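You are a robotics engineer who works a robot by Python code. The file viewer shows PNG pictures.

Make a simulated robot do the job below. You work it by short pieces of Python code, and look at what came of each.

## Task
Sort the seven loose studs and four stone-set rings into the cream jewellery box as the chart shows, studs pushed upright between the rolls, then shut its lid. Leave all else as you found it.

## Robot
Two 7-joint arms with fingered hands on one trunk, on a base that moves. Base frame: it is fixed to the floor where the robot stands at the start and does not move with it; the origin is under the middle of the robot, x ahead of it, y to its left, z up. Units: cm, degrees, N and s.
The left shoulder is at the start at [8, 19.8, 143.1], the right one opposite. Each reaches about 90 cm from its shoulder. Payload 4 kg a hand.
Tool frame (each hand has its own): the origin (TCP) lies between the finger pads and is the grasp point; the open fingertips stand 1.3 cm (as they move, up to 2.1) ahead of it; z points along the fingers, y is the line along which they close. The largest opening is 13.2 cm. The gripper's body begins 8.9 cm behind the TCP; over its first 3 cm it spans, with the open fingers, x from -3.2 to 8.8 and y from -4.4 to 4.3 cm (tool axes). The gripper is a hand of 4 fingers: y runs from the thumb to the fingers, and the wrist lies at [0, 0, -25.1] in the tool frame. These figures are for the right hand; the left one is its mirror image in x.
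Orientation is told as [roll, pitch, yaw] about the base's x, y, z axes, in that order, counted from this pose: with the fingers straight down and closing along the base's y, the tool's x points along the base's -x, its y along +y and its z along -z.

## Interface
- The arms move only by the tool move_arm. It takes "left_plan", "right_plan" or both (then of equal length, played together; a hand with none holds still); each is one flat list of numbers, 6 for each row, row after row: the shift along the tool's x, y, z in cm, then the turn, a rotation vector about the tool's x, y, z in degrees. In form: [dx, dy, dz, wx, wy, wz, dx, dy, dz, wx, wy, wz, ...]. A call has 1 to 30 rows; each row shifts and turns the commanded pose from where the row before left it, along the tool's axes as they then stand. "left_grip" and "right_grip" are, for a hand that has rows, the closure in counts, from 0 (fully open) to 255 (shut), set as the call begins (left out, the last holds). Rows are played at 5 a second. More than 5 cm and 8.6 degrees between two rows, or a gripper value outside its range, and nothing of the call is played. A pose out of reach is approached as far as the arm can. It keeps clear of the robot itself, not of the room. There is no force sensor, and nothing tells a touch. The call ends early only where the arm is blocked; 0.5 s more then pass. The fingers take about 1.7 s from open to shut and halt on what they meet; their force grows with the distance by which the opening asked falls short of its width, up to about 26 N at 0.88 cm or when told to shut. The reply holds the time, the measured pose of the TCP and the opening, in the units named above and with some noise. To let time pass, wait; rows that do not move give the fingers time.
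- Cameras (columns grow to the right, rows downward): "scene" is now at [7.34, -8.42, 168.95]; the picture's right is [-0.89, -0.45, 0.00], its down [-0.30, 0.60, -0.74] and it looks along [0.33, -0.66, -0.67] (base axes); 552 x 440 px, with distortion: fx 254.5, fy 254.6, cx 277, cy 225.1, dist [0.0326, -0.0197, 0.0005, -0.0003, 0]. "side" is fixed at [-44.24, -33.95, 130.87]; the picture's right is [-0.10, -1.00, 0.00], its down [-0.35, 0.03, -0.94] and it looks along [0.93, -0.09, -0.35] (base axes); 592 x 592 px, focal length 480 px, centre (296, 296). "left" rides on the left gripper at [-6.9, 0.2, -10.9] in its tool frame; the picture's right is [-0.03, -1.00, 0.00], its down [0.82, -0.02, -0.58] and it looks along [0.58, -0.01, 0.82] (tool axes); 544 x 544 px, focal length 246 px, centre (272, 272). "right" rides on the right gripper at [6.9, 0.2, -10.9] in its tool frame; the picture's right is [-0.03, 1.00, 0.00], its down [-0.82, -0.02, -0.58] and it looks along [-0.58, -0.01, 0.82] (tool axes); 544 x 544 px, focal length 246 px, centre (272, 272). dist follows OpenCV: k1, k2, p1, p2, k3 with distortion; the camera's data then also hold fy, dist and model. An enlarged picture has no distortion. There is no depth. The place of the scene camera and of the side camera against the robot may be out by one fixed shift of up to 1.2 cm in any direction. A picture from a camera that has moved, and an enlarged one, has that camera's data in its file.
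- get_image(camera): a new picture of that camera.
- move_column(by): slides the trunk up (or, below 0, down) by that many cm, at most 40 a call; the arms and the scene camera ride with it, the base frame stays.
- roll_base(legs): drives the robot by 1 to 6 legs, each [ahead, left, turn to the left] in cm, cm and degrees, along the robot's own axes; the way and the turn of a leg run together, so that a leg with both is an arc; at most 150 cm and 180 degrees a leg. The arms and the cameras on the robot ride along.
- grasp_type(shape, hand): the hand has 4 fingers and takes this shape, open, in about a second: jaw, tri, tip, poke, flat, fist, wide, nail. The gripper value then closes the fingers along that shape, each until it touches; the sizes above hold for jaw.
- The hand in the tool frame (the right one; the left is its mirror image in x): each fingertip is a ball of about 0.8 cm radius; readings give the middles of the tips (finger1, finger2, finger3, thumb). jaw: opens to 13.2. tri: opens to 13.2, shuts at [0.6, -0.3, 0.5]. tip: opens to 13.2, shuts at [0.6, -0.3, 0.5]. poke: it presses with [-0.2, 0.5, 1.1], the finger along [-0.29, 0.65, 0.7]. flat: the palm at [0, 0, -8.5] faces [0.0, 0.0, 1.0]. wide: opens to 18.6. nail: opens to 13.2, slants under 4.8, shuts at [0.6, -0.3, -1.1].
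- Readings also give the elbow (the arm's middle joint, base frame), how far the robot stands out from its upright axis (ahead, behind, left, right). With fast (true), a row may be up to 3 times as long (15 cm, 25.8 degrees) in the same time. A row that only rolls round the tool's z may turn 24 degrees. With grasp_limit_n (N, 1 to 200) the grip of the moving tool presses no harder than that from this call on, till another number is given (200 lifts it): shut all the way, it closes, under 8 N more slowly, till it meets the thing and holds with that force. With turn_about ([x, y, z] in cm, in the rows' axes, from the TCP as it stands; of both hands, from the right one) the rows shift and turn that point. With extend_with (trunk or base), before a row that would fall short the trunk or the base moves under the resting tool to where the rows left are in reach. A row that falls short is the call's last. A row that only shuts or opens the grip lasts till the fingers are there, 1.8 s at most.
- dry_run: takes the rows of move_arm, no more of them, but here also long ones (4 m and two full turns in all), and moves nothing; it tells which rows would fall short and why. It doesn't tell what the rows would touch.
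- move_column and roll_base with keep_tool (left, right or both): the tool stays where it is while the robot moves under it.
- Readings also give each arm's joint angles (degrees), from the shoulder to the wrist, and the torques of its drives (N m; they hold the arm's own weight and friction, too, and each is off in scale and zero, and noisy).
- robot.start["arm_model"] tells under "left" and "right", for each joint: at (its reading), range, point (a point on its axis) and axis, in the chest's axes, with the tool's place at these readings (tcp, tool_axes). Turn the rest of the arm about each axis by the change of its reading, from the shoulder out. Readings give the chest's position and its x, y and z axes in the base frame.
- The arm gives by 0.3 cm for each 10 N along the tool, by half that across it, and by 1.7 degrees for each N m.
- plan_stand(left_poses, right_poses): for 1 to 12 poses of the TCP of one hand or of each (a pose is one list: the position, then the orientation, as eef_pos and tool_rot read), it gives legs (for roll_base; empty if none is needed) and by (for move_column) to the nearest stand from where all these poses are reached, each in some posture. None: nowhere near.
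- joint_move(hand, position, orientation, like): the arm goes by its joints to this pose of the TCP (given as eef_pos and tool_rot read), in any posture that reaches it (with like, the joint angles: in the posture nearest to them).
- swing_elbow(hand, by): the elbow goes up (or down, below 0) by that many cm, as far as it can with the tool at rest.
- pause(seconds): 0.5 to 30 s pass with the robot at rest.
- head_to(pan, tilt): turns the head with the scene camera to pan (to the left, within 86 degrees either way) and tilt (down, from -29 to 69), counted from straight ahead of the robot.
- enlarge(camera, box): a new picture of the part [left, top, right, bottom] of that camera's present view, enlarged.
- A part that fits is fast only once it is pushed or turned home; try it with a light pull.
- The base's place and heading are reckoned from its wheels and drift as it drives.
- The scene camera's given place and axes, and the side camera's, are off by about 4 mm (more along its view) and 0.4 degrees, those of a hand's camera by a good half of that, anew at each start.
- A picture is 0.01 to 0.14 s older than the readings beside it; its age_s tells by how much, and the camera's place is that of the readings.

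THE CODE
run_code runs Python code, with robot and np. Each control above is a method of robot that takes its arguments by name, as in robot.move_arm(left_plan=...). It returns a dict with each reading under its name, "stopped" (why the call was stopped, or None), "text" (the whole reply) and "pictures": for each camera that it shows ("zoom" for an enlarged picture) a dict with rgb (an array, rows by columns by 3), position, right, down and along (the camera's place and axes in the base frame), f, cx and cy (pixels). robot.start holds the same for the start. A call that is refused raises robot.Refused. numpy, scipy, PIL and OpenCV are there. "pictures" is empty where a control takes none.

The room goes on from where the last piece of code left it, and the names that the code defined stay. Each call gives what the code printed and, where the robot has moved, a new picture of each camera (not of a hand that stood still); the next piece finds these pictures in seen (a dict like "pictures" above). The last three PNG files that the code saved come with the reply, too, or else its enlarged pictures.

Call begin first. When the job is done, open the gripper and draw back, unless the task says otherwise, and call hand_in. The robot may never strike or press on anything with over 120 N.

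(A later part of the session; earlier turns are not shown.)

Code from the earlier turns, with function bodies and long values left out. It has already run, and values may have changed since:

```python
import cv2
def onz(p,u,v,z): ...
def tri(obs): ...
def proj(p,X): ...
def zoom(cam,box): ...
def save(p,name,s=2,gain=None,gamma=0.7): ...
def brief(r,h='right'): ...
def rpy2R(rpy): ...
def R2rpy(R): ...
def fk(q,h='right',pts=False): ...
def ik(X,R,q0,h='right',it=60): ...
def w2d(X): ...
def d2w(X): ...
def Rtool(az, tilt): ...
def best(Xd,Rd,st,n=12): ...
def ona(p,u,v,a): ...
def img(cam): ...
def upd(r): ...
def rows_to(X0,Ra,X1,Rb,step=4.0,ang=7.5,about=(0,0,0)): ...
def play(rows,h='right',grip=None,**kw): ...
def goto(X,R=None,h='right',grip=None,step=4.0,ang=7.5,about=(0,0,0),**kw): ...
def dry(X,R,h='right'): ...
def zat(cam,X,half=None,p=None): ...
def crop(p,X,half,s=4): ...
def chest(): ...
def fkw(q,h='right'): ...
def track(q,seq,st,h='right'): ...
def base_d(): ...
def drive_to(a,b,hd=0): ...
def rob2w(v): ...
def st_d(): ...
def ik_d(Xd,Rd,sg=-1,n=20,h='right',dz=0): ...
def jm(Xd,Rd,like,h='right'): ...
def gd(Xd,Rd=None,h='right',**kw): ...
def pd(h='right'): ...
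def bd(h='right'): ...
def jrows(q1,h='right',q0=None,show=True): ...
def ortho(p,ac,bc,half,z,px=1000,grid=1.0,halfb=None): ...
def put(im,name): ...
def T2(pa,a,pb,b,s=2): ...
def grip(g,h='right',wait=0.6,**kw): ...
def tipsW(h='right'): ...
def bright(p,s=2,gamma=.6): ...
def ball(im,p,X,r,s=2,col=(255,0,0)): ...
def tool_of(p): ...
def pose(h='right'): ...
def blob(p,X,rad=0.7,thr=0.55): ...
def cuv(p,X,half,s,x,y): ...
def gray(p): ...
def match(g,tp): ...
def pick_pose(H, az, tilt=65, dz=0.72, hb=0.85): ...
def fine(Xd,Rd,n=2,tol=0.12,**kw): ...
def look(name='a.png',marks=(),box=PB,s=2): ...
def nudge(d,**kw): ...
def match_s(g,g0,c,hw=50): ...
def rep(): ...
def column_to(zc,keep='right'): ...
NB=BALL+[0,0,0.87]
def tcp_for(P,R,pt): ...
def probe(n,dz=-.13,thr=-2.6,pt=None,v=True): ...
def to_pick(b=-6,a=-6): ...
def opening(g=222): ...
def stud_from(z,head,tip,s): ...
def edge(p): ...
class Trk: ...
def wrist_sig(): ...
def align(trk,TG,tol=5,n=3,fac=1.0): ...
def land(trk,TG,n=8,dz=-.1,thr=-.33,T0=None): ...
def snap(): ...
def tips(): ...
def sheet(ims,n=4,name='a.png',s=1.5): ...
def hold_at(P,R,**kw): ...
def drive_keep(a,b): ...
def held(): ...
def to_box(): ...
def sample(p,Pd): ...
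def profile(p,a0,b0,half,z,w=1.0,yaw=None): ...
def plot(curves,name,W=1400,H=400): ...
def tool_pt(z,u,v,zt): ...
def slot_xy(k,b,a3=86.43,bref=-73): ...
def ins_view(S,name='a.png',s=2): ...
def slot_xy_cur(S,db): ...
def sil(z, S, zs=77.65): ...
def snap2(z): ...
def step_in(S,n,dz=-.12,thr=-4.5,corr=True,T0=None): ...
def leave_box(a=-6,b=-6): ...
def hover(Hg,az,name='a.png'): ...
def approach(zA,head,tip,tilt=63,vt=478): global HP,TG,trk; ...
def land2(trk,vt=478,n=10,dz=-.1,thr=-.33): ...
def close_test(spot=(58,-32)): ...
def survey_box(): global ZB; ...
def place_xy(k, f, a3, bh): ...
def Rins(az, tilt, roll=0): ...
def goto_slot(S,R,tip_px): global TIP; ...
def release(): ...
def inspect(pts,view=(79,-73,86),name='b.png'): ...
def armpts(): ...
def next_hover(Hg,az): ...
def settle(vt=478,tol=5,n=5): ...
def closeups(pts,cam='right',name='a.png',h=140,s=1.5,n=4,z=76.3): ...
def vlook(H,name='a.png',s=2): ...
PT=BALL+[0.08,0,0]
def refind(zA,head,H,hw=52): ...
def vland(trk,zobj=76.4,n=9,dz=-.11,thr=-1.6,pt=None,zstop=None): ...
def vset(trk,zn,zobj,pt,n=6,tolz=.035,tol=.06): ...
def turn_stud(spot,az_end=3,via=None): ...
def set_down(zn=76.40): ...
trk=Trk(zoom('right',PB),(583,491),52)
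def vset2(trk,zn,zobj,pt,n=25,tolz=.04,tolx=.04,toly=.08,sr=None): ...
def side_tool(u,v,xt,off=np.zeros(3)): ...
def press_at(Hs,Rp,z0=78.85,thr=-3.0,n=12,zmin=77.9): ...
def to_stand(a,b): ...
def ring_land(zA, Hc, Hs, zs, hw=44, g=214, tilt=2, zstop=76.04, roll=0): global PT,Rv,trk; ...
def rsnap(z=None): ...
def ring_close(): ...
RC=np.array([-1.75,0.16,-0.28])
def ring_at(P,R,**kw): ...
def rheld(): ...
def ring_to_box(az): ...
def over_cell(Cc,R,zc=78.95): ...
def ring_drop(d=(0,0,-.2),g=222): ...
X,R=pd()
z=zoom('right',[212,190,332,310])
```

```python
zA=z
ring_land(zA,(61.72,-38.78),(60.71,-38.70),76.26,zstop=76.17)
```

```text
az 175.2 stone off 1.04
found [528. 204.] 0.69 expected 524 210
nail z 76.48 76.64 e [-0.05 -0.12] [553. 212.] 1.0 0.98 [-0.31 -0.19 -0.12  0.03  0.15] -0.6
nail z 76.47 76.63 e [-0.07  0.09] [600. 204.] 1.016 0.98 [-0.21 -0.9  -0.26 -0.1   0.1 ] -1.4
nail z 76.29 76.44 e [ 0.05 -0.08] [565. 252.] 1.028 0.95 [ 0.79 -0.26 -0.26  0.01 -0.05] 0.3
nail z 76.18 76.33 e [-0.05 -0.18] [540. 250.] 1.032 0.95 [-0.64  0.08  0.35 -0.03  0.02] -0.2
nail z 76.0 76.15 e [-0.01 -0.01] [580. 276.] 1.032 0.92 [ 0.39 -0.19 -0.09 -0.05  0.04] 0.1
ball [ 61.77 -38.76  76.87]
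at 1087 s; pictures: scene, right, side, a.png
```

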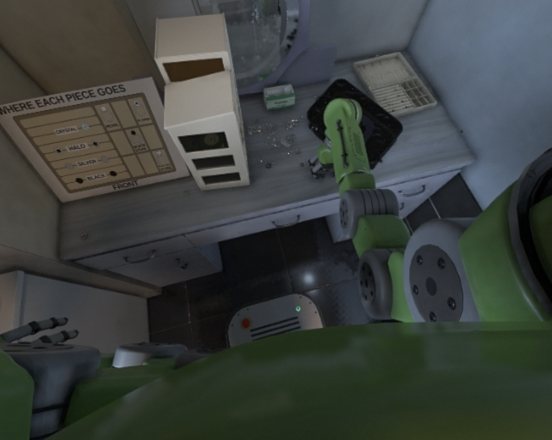

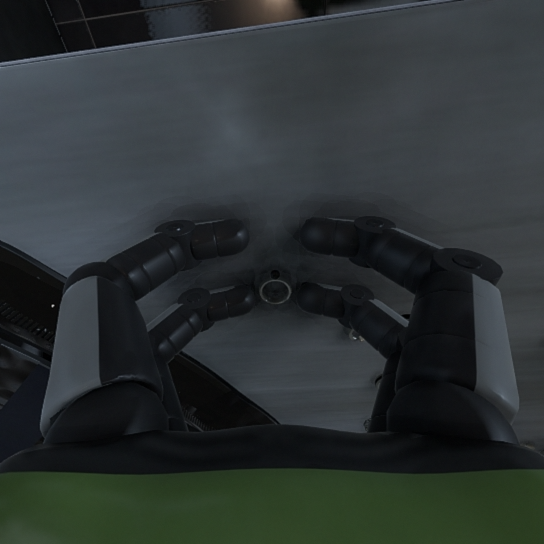

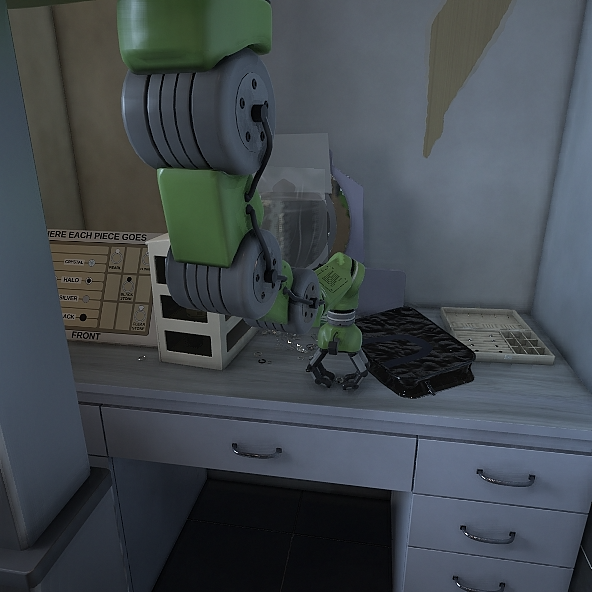

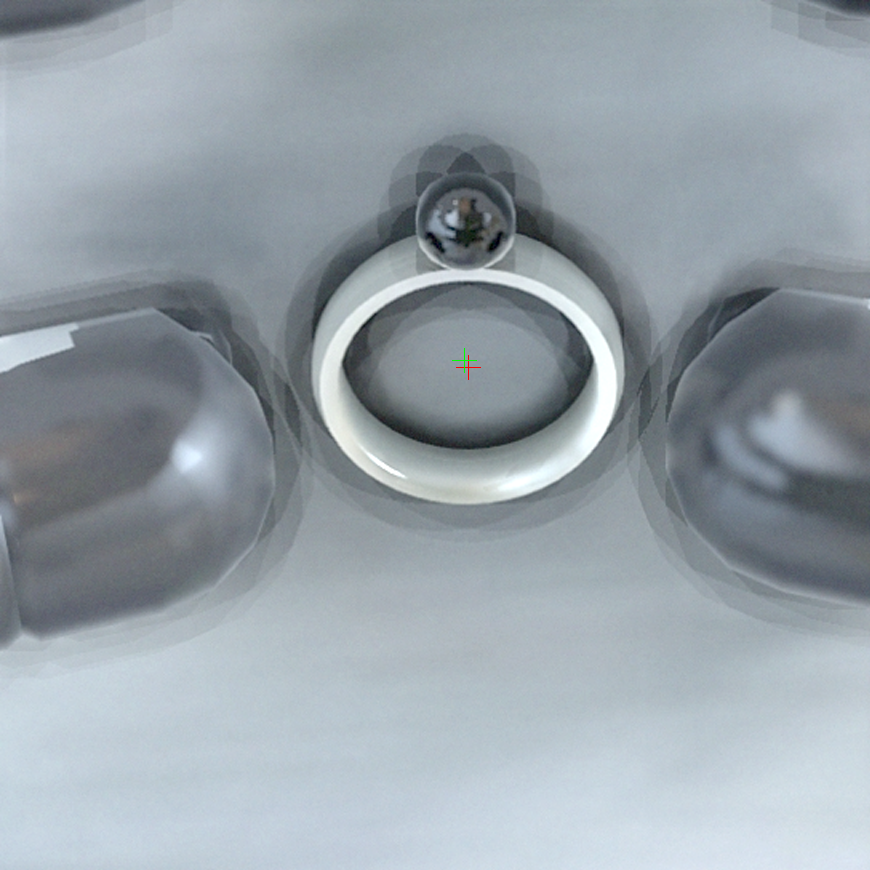

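```python
if vset2(trk,76.12,76.26,PT,tolz=.05,tolx=.06,toly=.1): ring_close()
```

```text
nail z 76.0 e tool [ 0.01 -0.01] [580. 276.] 1.032 0.92
nail z 76.09 e tool [-0.02 -0.01] [579. 272.] 1.016 0.94
[[1.72, 0.42, -1.01], [-1.79, 1.48, -1.12], [-1.83, -1.46, -1.09], [1.84, -0.81, -1.03]]
[[1.72, 0.42, -1.01], [-1.79, 1.48, -1.12], [-1.83, -1.46, -1.09], [1.84, -0.81, -1.03]]
at 1091 s; pictures: scene, right, side, a.png
```

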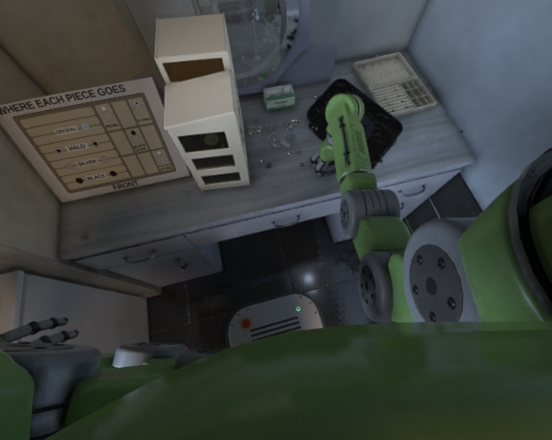

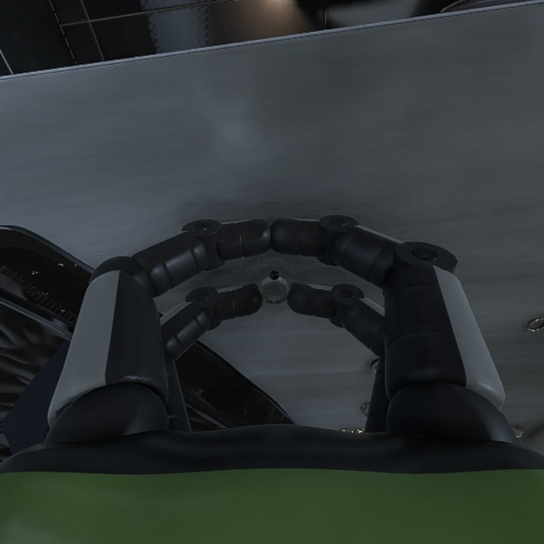

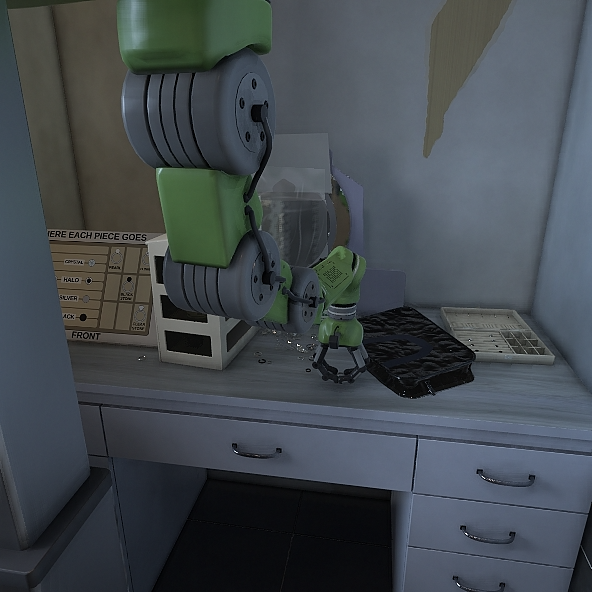

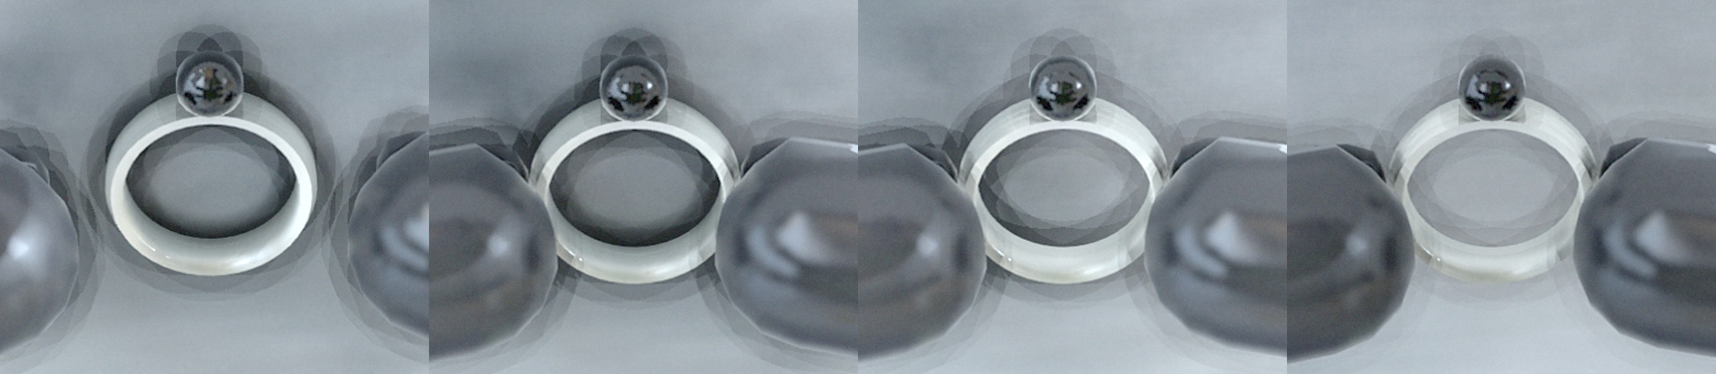

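```python
if ring_to_box(183):
    Rc=Rtool(183.3,2);ring_at((89,-81,82.5),Rc,step=1.5);bd()
    zc=zoom('right',[122,0,422,300]);put(ortho(zc,83,-83,6,78.5,1000,halfb=7),'b.png')
```

```text
base [ 24.39 -14.76] 0.0 None
base [ 34.23 -21.99] 0.2 None
t 1108.8 None right desk [ 82.32 -72.39  84.58] x [-0.998 -0.055  0.033] z [-0.033 -0.002 -0.999] w 0.41 [[1.72, 0.42, -1.01], [-1.79, 1.48, -1.12], [-1.83, -1.46, -1.09], [1.84, -0.81, -1.03]] q [36.8, 13.5, 53.2, 39.4, 50.7, -137.5, -78.1] chest 124.45
t 1110.7 None right desk [ 87.5  -81.07  82.35] x [-0.998 -0.055  0.035] z [-0.035 -0.001 -0.999] w 0.41 [[1.72, 0.42, -1.01], [-1.79, 1.48, -1.12], [-1.83, -1.46, -1.09], [1.84, -0.81, -1.03]] q [40.7, 51.4, 15.7, 23.4, 35.4, -112.4, -97.0] chest 124.45
at 1111 s; pictures: scene, right, left, side, a.png, b.png
```

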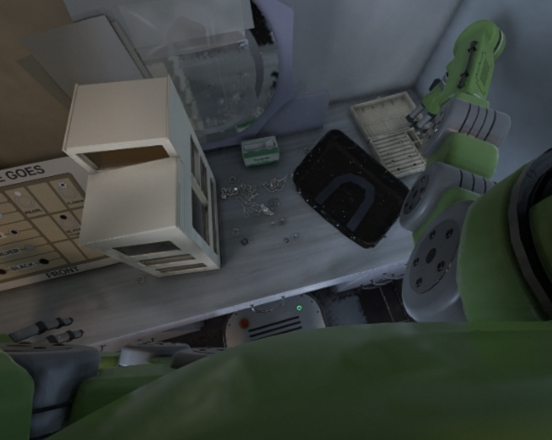

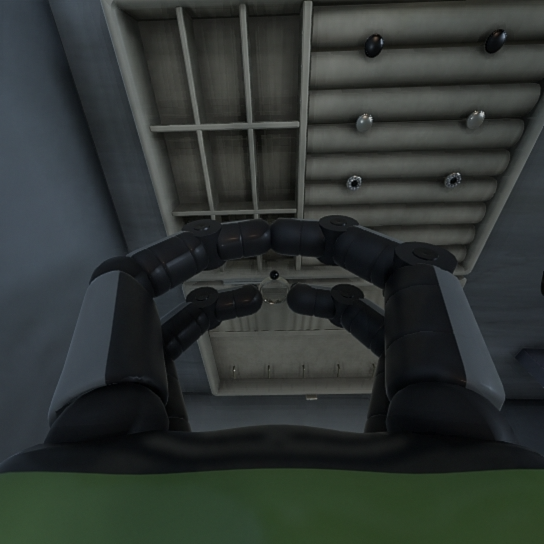

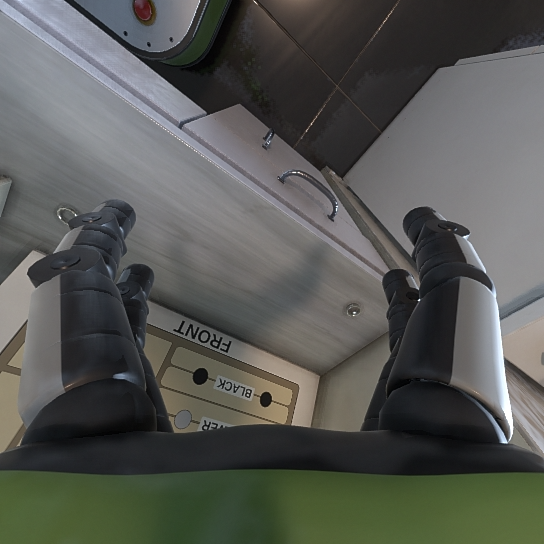

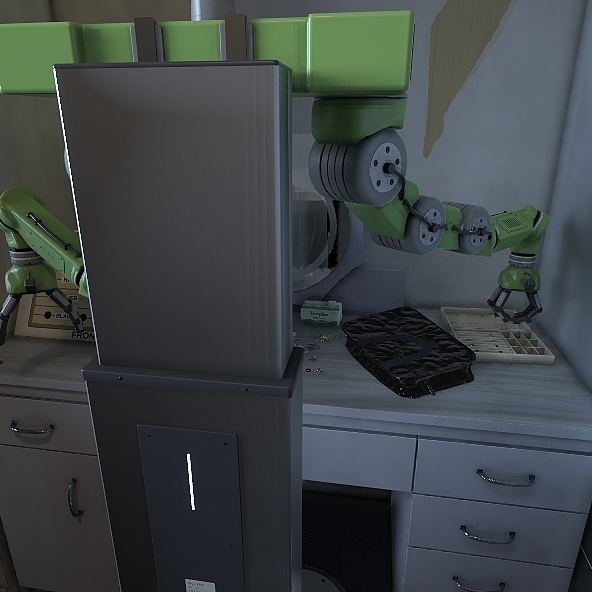

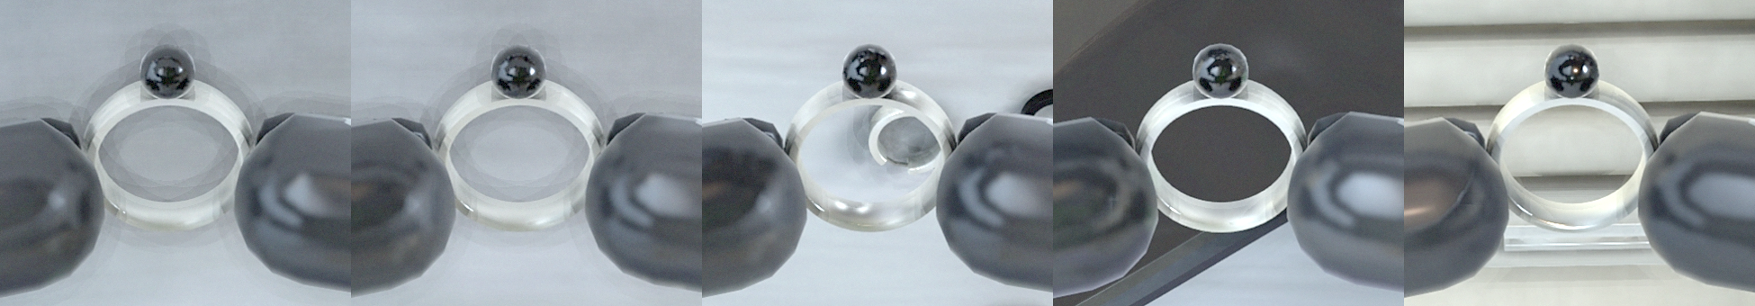

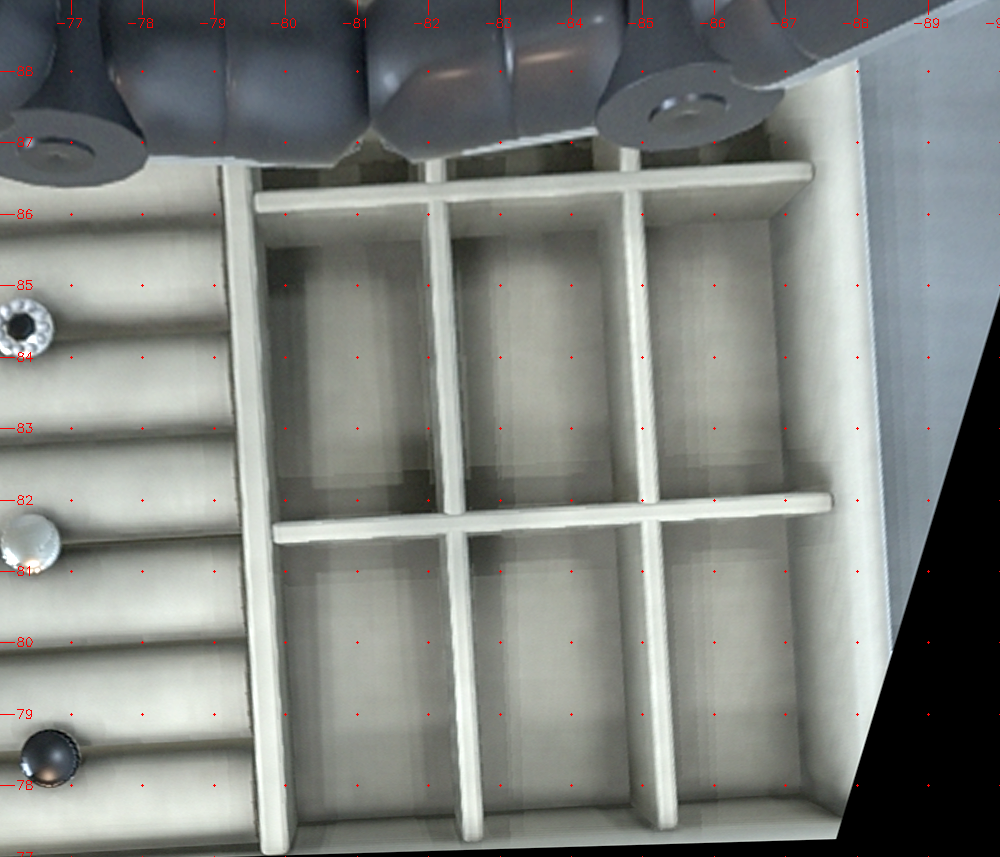

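```python
z=over_cell((84.25,-83.58),Rtool(183.3,2));print(armpts().round(1)[-2:])
```

```text
ring [ 84.27 -83.72  79.15] [17.16 15.91  4.52  0.08 -0.22]
[[ 83.2 -84.  104. ]
 [ 83.  -84.   97. ]]
at 1116 s; pictures: scene, right, side, a.png
```

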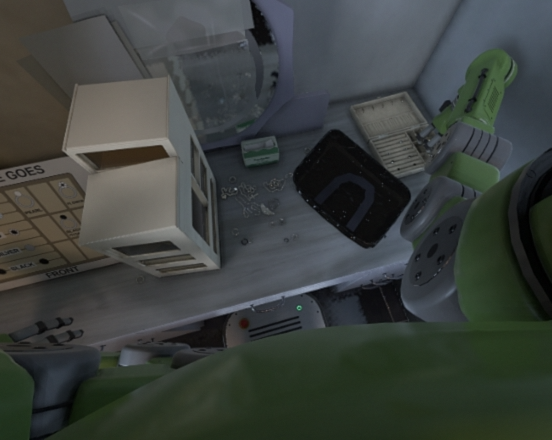

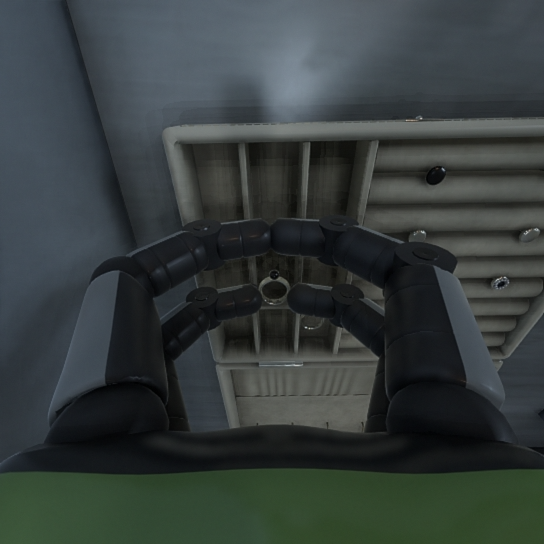

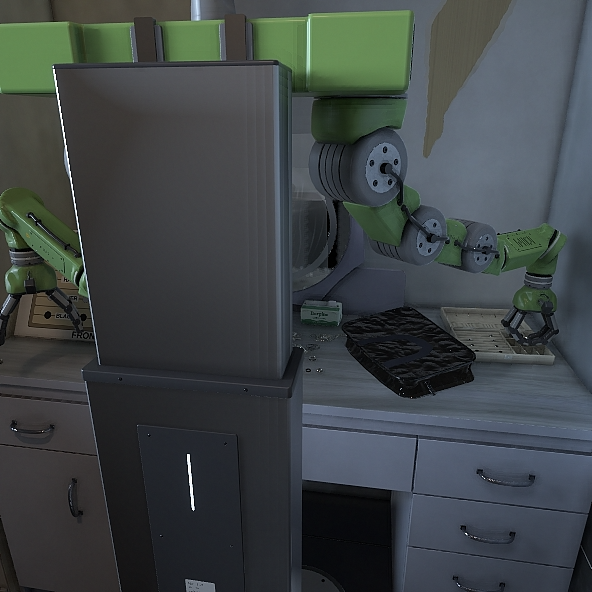

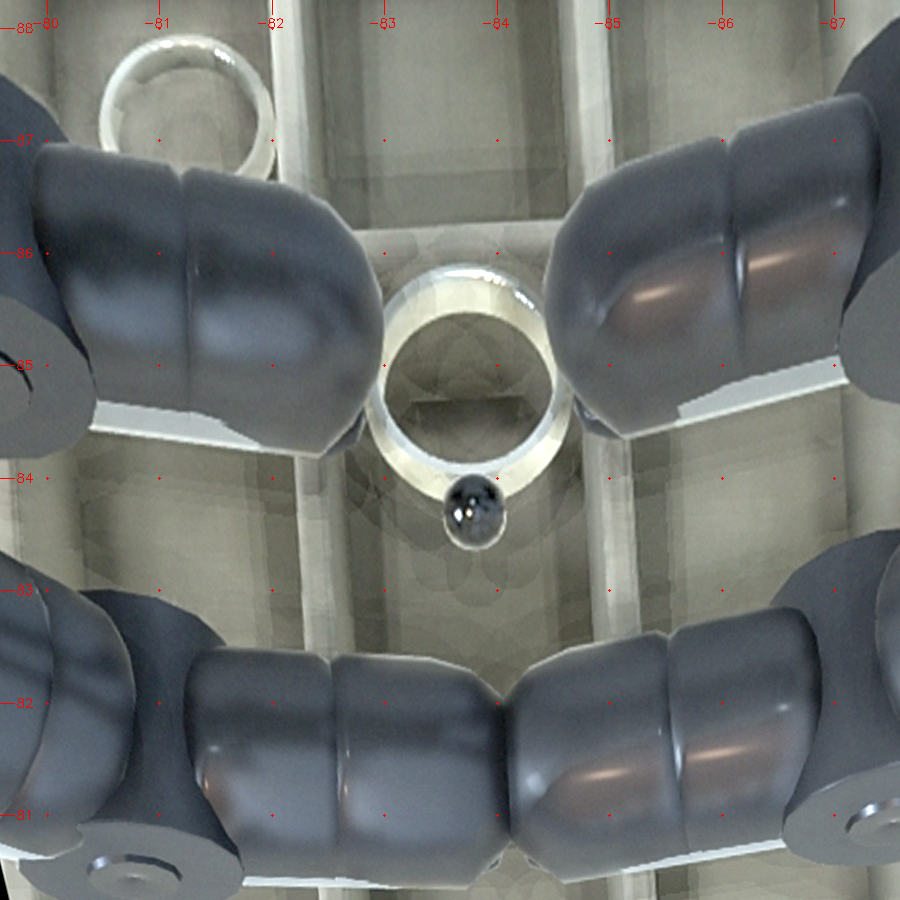

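```python
nudge((0,.05,-.2));X,R=pd();ring_drop((0,0,-np.clip((X+R@RC)[2]-78.75,0,.25)))
X,R=pd();gd(X+[2,1.5,0],R);z=zoom('right',[130,60,390,320]);put(ortho(z,85,-83,5,77,900),'b.png')
```

```text
ring [ 84.45 -83.63  78.91] [17.34 15.74  4.22  0.04 -0.23]
at 1121 s; pictures: scene, right, side, a.png, b.png
```

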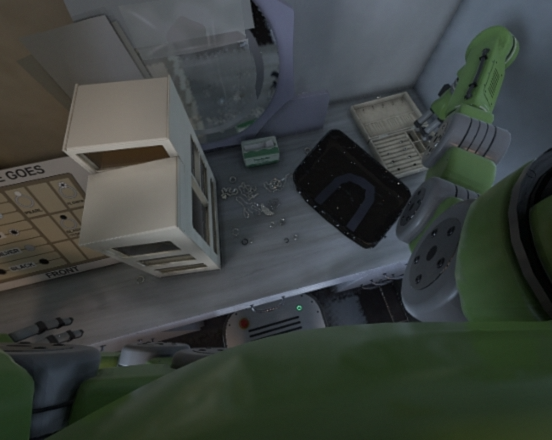

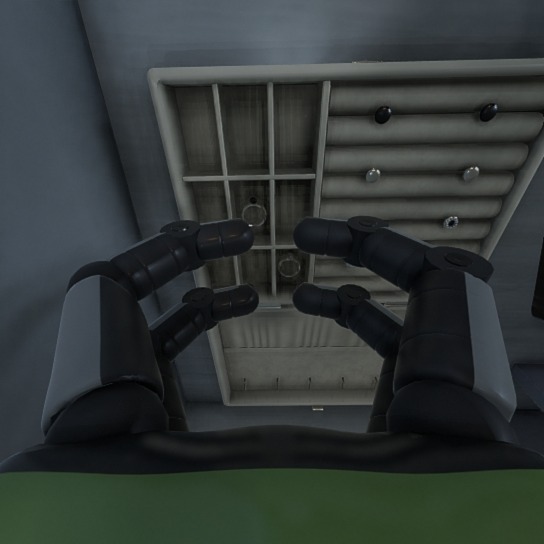

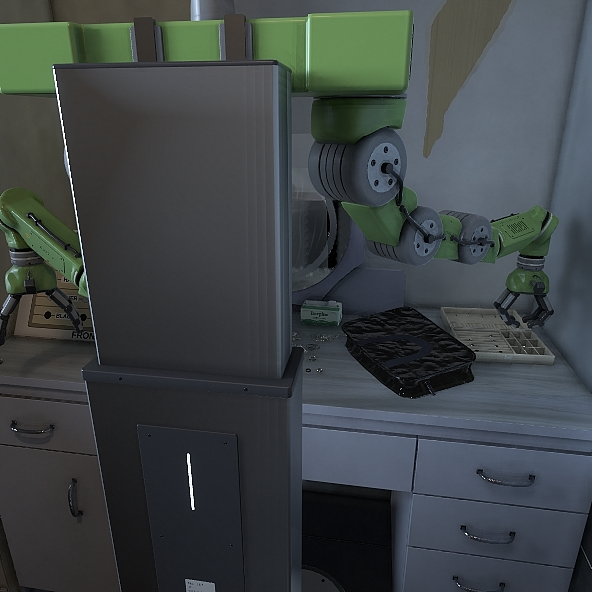

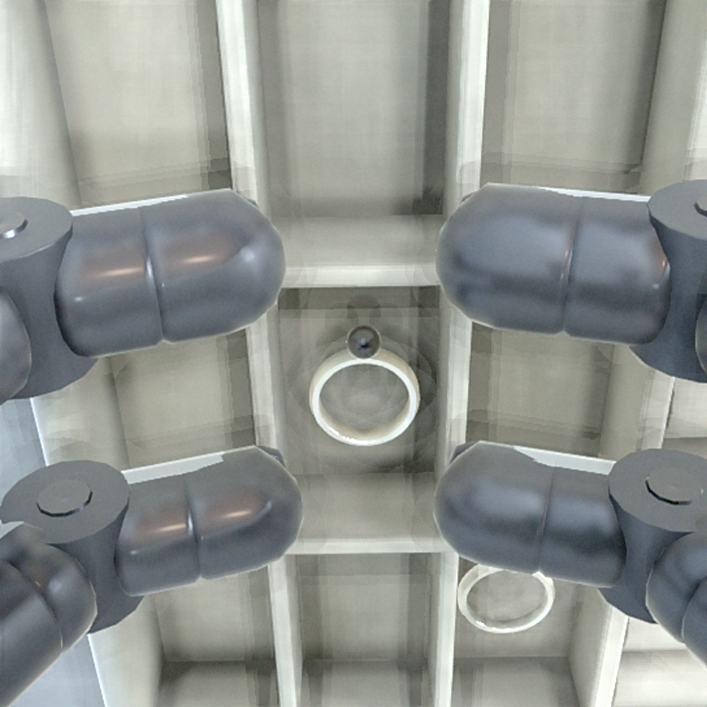

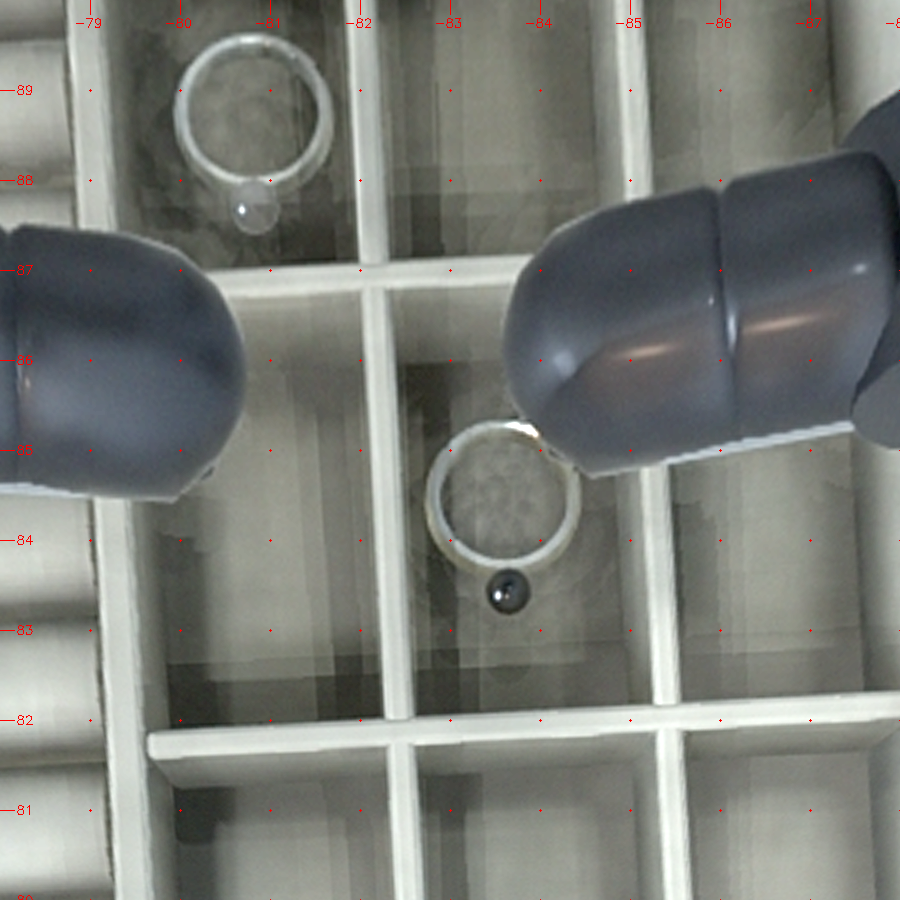

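```python
P=img('right');print([w2d(onz(P,u,v,76)).round(1) for u,v in ((60,0),(123,215))])
X,R=pd();gd((86,-76,86),R);to_stand(15,-12);column_to(133);opening(214)
gd((66,-32,86),Rtool(200,0));gd((68,-26,84),Rtool(234,1));bd()
gd((68.7,-21.8,81.5),Rtool(234,1),step=1.5);bd();print(armpts().round(1))
z=zoom('right',[212,190,332,310]);put(ortho(z,71.5,-17.5,2.5,76.15,800),'b.png')
P=img('right');put(ortho(P,71,-17,9,76.1,1000),'a.png')
```

```text
[array([ 74.1, -93.2,  76. ]), array([ 85.2, -93.4,  76. ])]
base [ 23.76 -15.16] 0.2 None
base [ 15.41 -11.53] 0.1 None
t 1139.0 None right desk [ 67.7  -25.9   84.11] x [-0.587 -0.81   0.014] z [-0.01  -0.009 -1.   ] w 1.99 [[1.8, 1.83, -1.14], [-1.8, 1.82, -1.13], [-1.84, -1.8, -1.06], [1.77, -1.81, -1.04]] q [-7.3, -3.6, 55.6, 45.4, 41.0, -121.1, -95.3] chest 133.34
t 1140.4 None right desk [ 68.9  -21.84  81.51] x [-0.59  -0.807  0.023] z [-0.015 -0.017 -1.   ] w 1.99 [[1.8, 1.83, -1.14], [-1.8, 1.82, -1.13], [-1.84, -1.8, -1.06], [1.77, -1.81, -1.04]] q [-12.3, 3.2, 48.7, 40.6, 37.0, -114.4, -93.8] chest 133.34
[[ 23.4 -31.3 143.4]
 [ 23.3 -31.4 133.4]
 [ 24.2 -31.2 116.6]
 [ 39.3 -27.9 109.1]
 [ 49.  -25.8 105.9]
 [ 69.3 -21.4 106.8]
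 [ 69.2 -21.5  99.8]]
at 1140 s; pictures: scene, right, left, side, b.png, a.png
```

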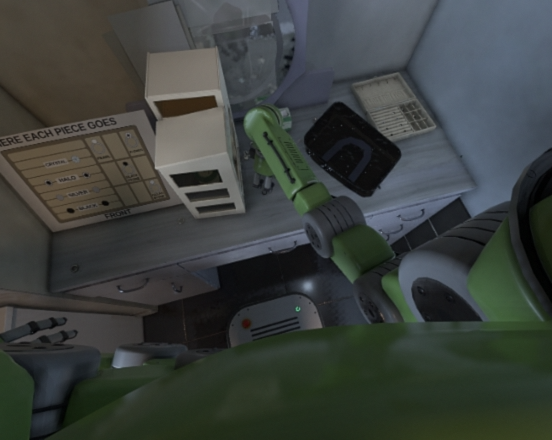

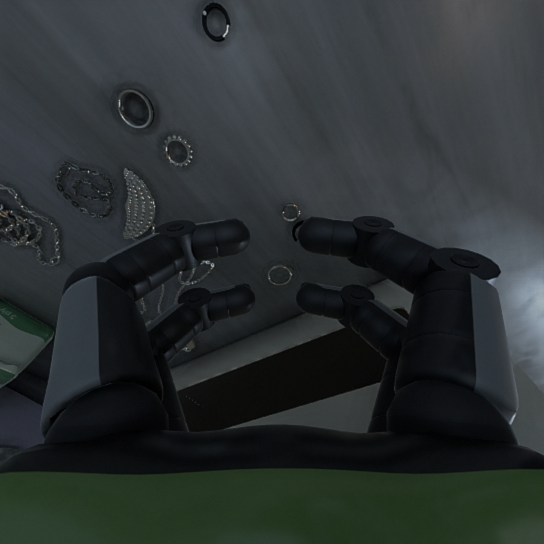

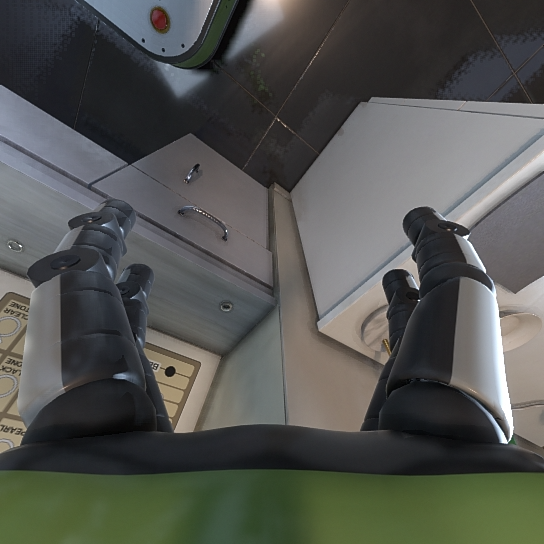

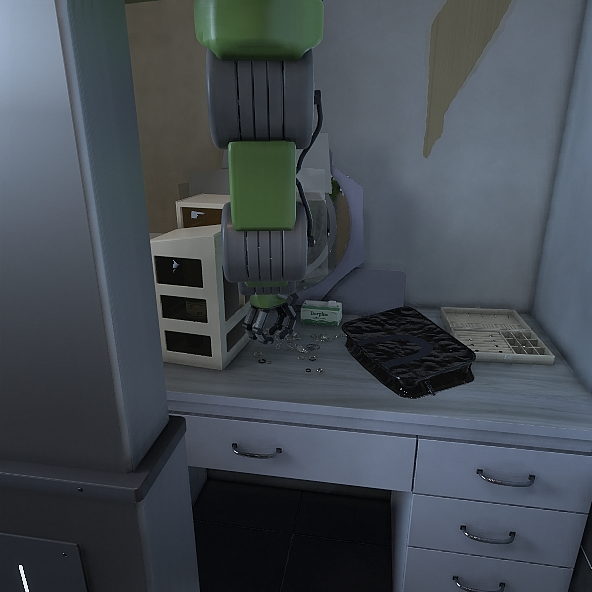

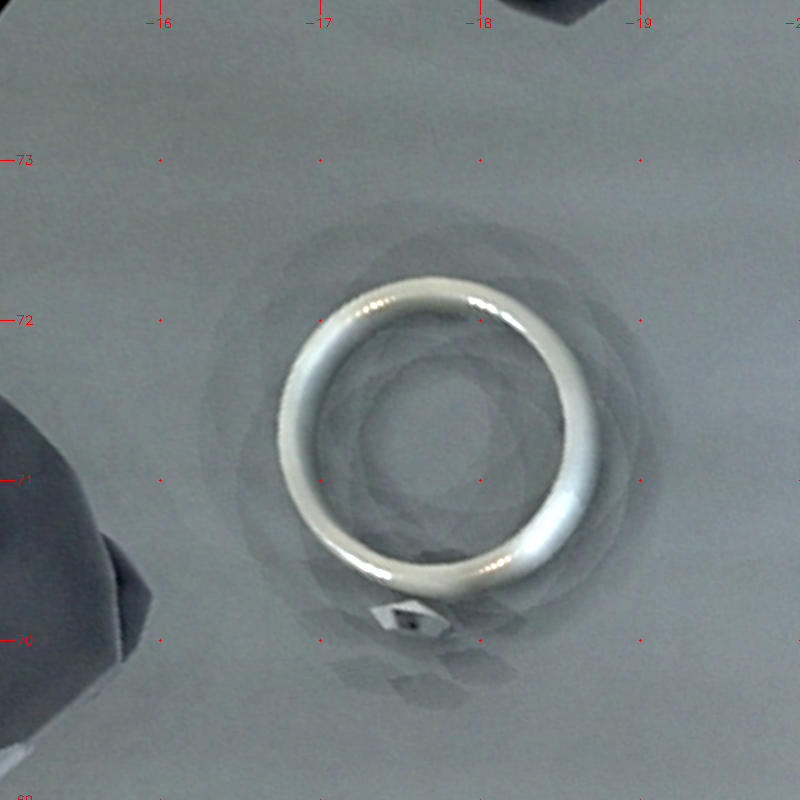

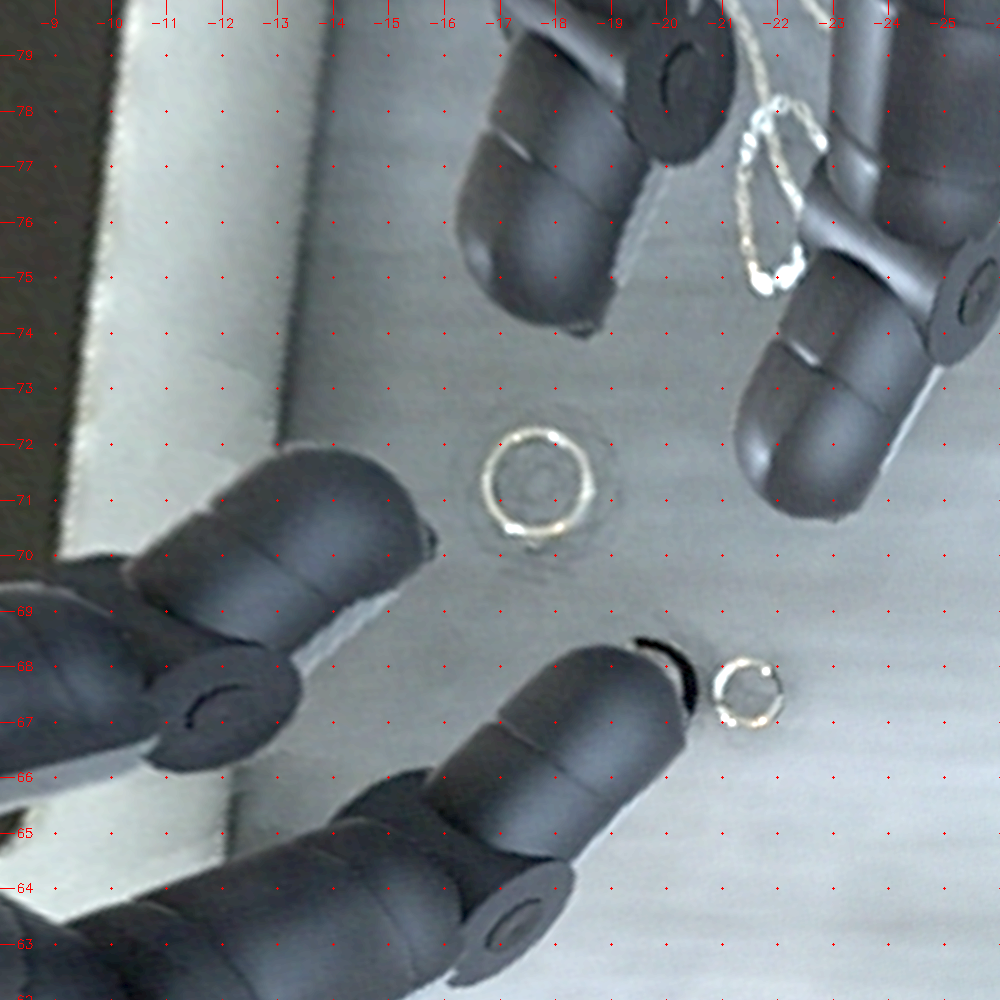

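```python
zs=zoom('scene',[205,85,325,181]);im=bright(zs,2).copy();A=armpts()
for p in (A[-1],A[-2],A[-2]+[0,5,0],A[-2]+[0,8,0]):
    u,v=proj(zs,d2w(p))*2;cv2.drawMarker(im,(int(u),int(v)),(255,0,0),cv2.MARKER_CROSS,20,2)
put(im,'a.png');print(w2d(zs['position']))
```

```text
[ 24.24194827 -13.23675354 155.58      ]
at 1140 s; pictures: a.png
```

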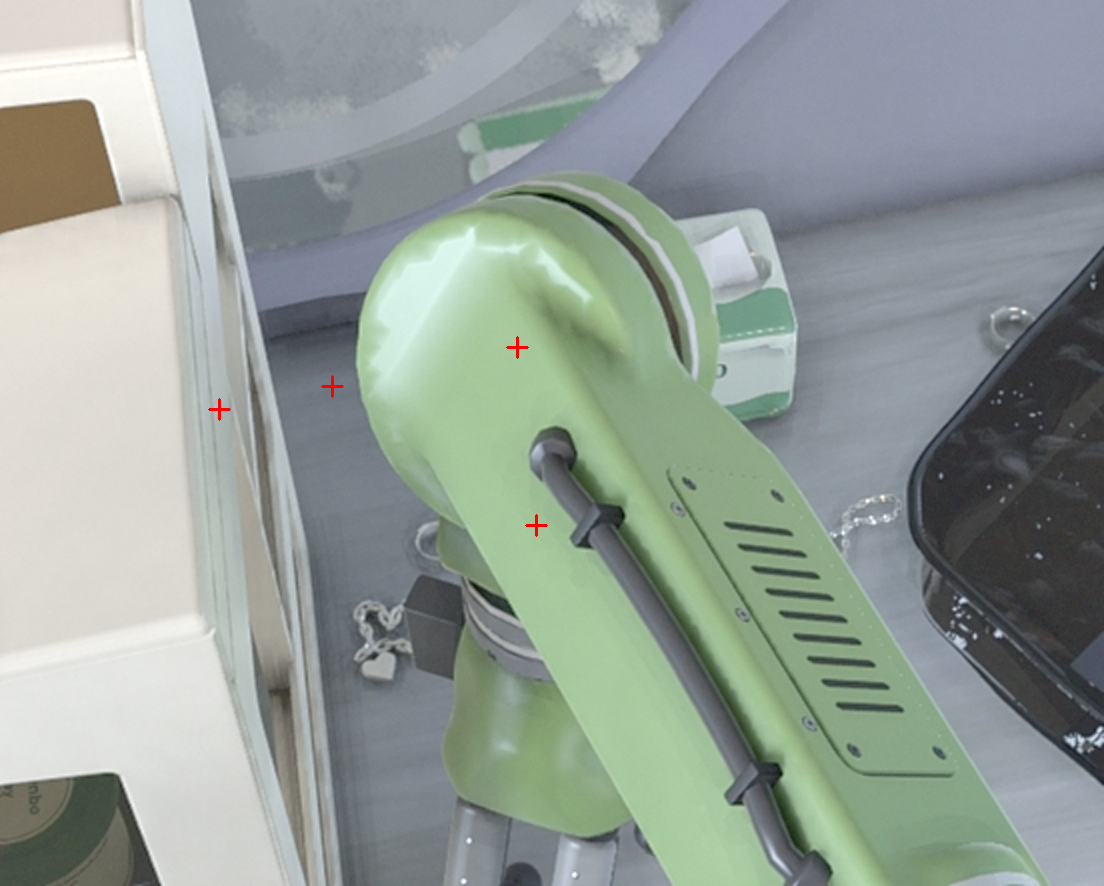

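```python
gd((70,-23,82),Rtool(262,1),step=1.5);gd((72.6,-21.6,81),Rtool(290,1),step=1.5);bd()
z=zoom('right',[212,190,332,310]);put(ortho(z,71.5,-17.5,2.5,76.15,800),'b.png')
P=img('right');put(ortho(P,71,-17,9,76.1,1000),'a.png')
```

```text
t 1142.9 None right desk [ 72.68 -21.53  81.03] x [ 0.336 -0.942  0.016] z [-0.001 -0.017 -1.   ] w 1.99 [[1.8, 1.83, -1.14], [-1.8, 1.82, -1.13], [-1.84, -1.8, -1.06], [1.77, -1.81, -1.04]] q [-11.9, 15.4, 35.7, 39.8, 34.9, -110.8, -151.8] chest 133.34
at 1143 s; pictures: scene, right, side, b.png, a.png
```

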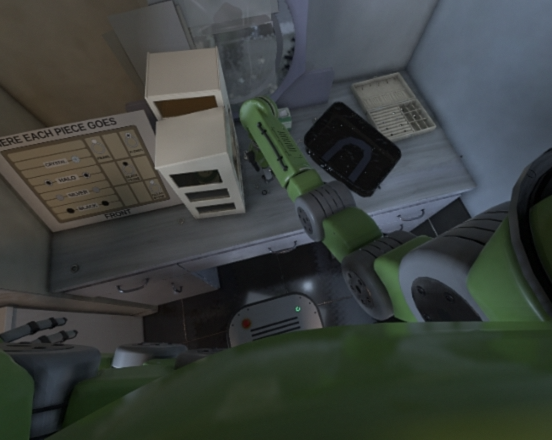

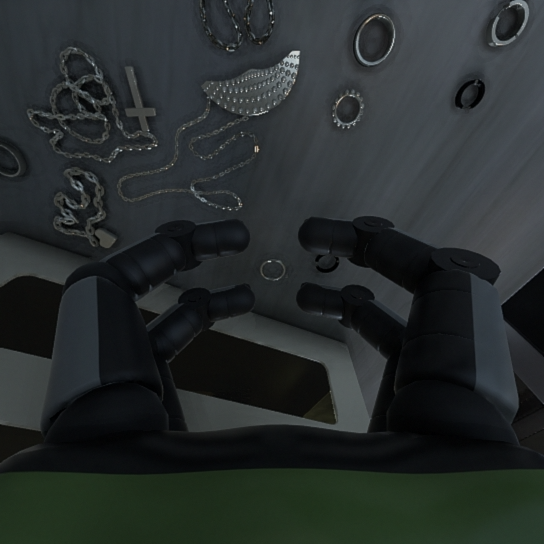

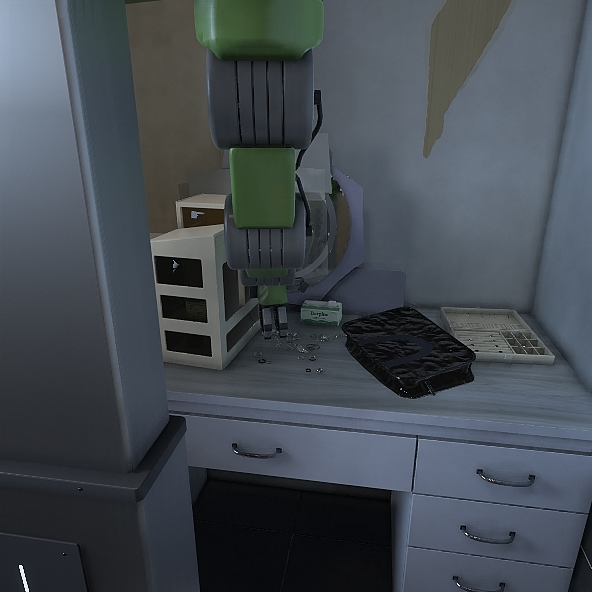

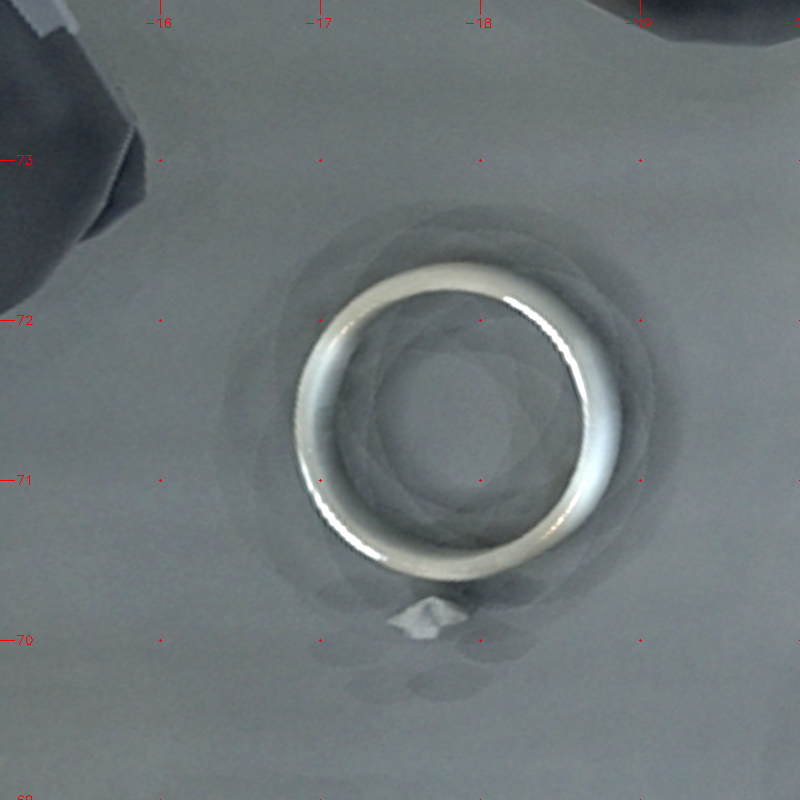

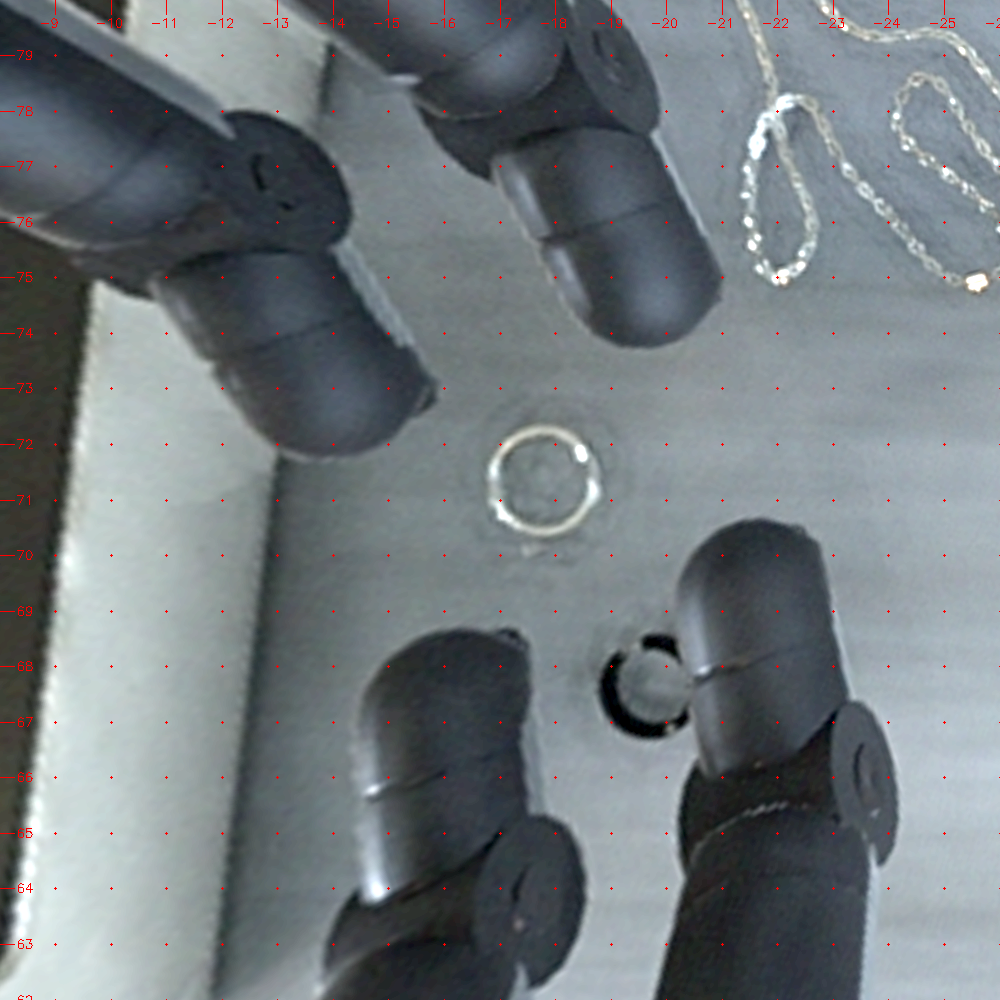

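```python
zA=z
Hc=np.array([71.37,-17.87,76.15]);Rv=Rtool(296,1);opening(212)
fine(tcp_for((*Hc[:2],78.2),Rv,NB),Rv,step=1);fine(tcp_for((*Hc[:2],76.9),Rv,NB),Rv,step=.5)
z=vlook(Hc,s=1.6);print(wrist_sig(),armpts().round(1)[-2])
zs=zoom('scene',[205,85,325,181]);put(bright(zs,1.6),'b.png')
```

```text
ball [ 71.47 -17.79  77.74]
[14.09 14.35  4.05  0.11  0.03] [ 72.1 -19.1 101.9]
at 1147 s; pictures: scene, right, side, a.png, b.png
```

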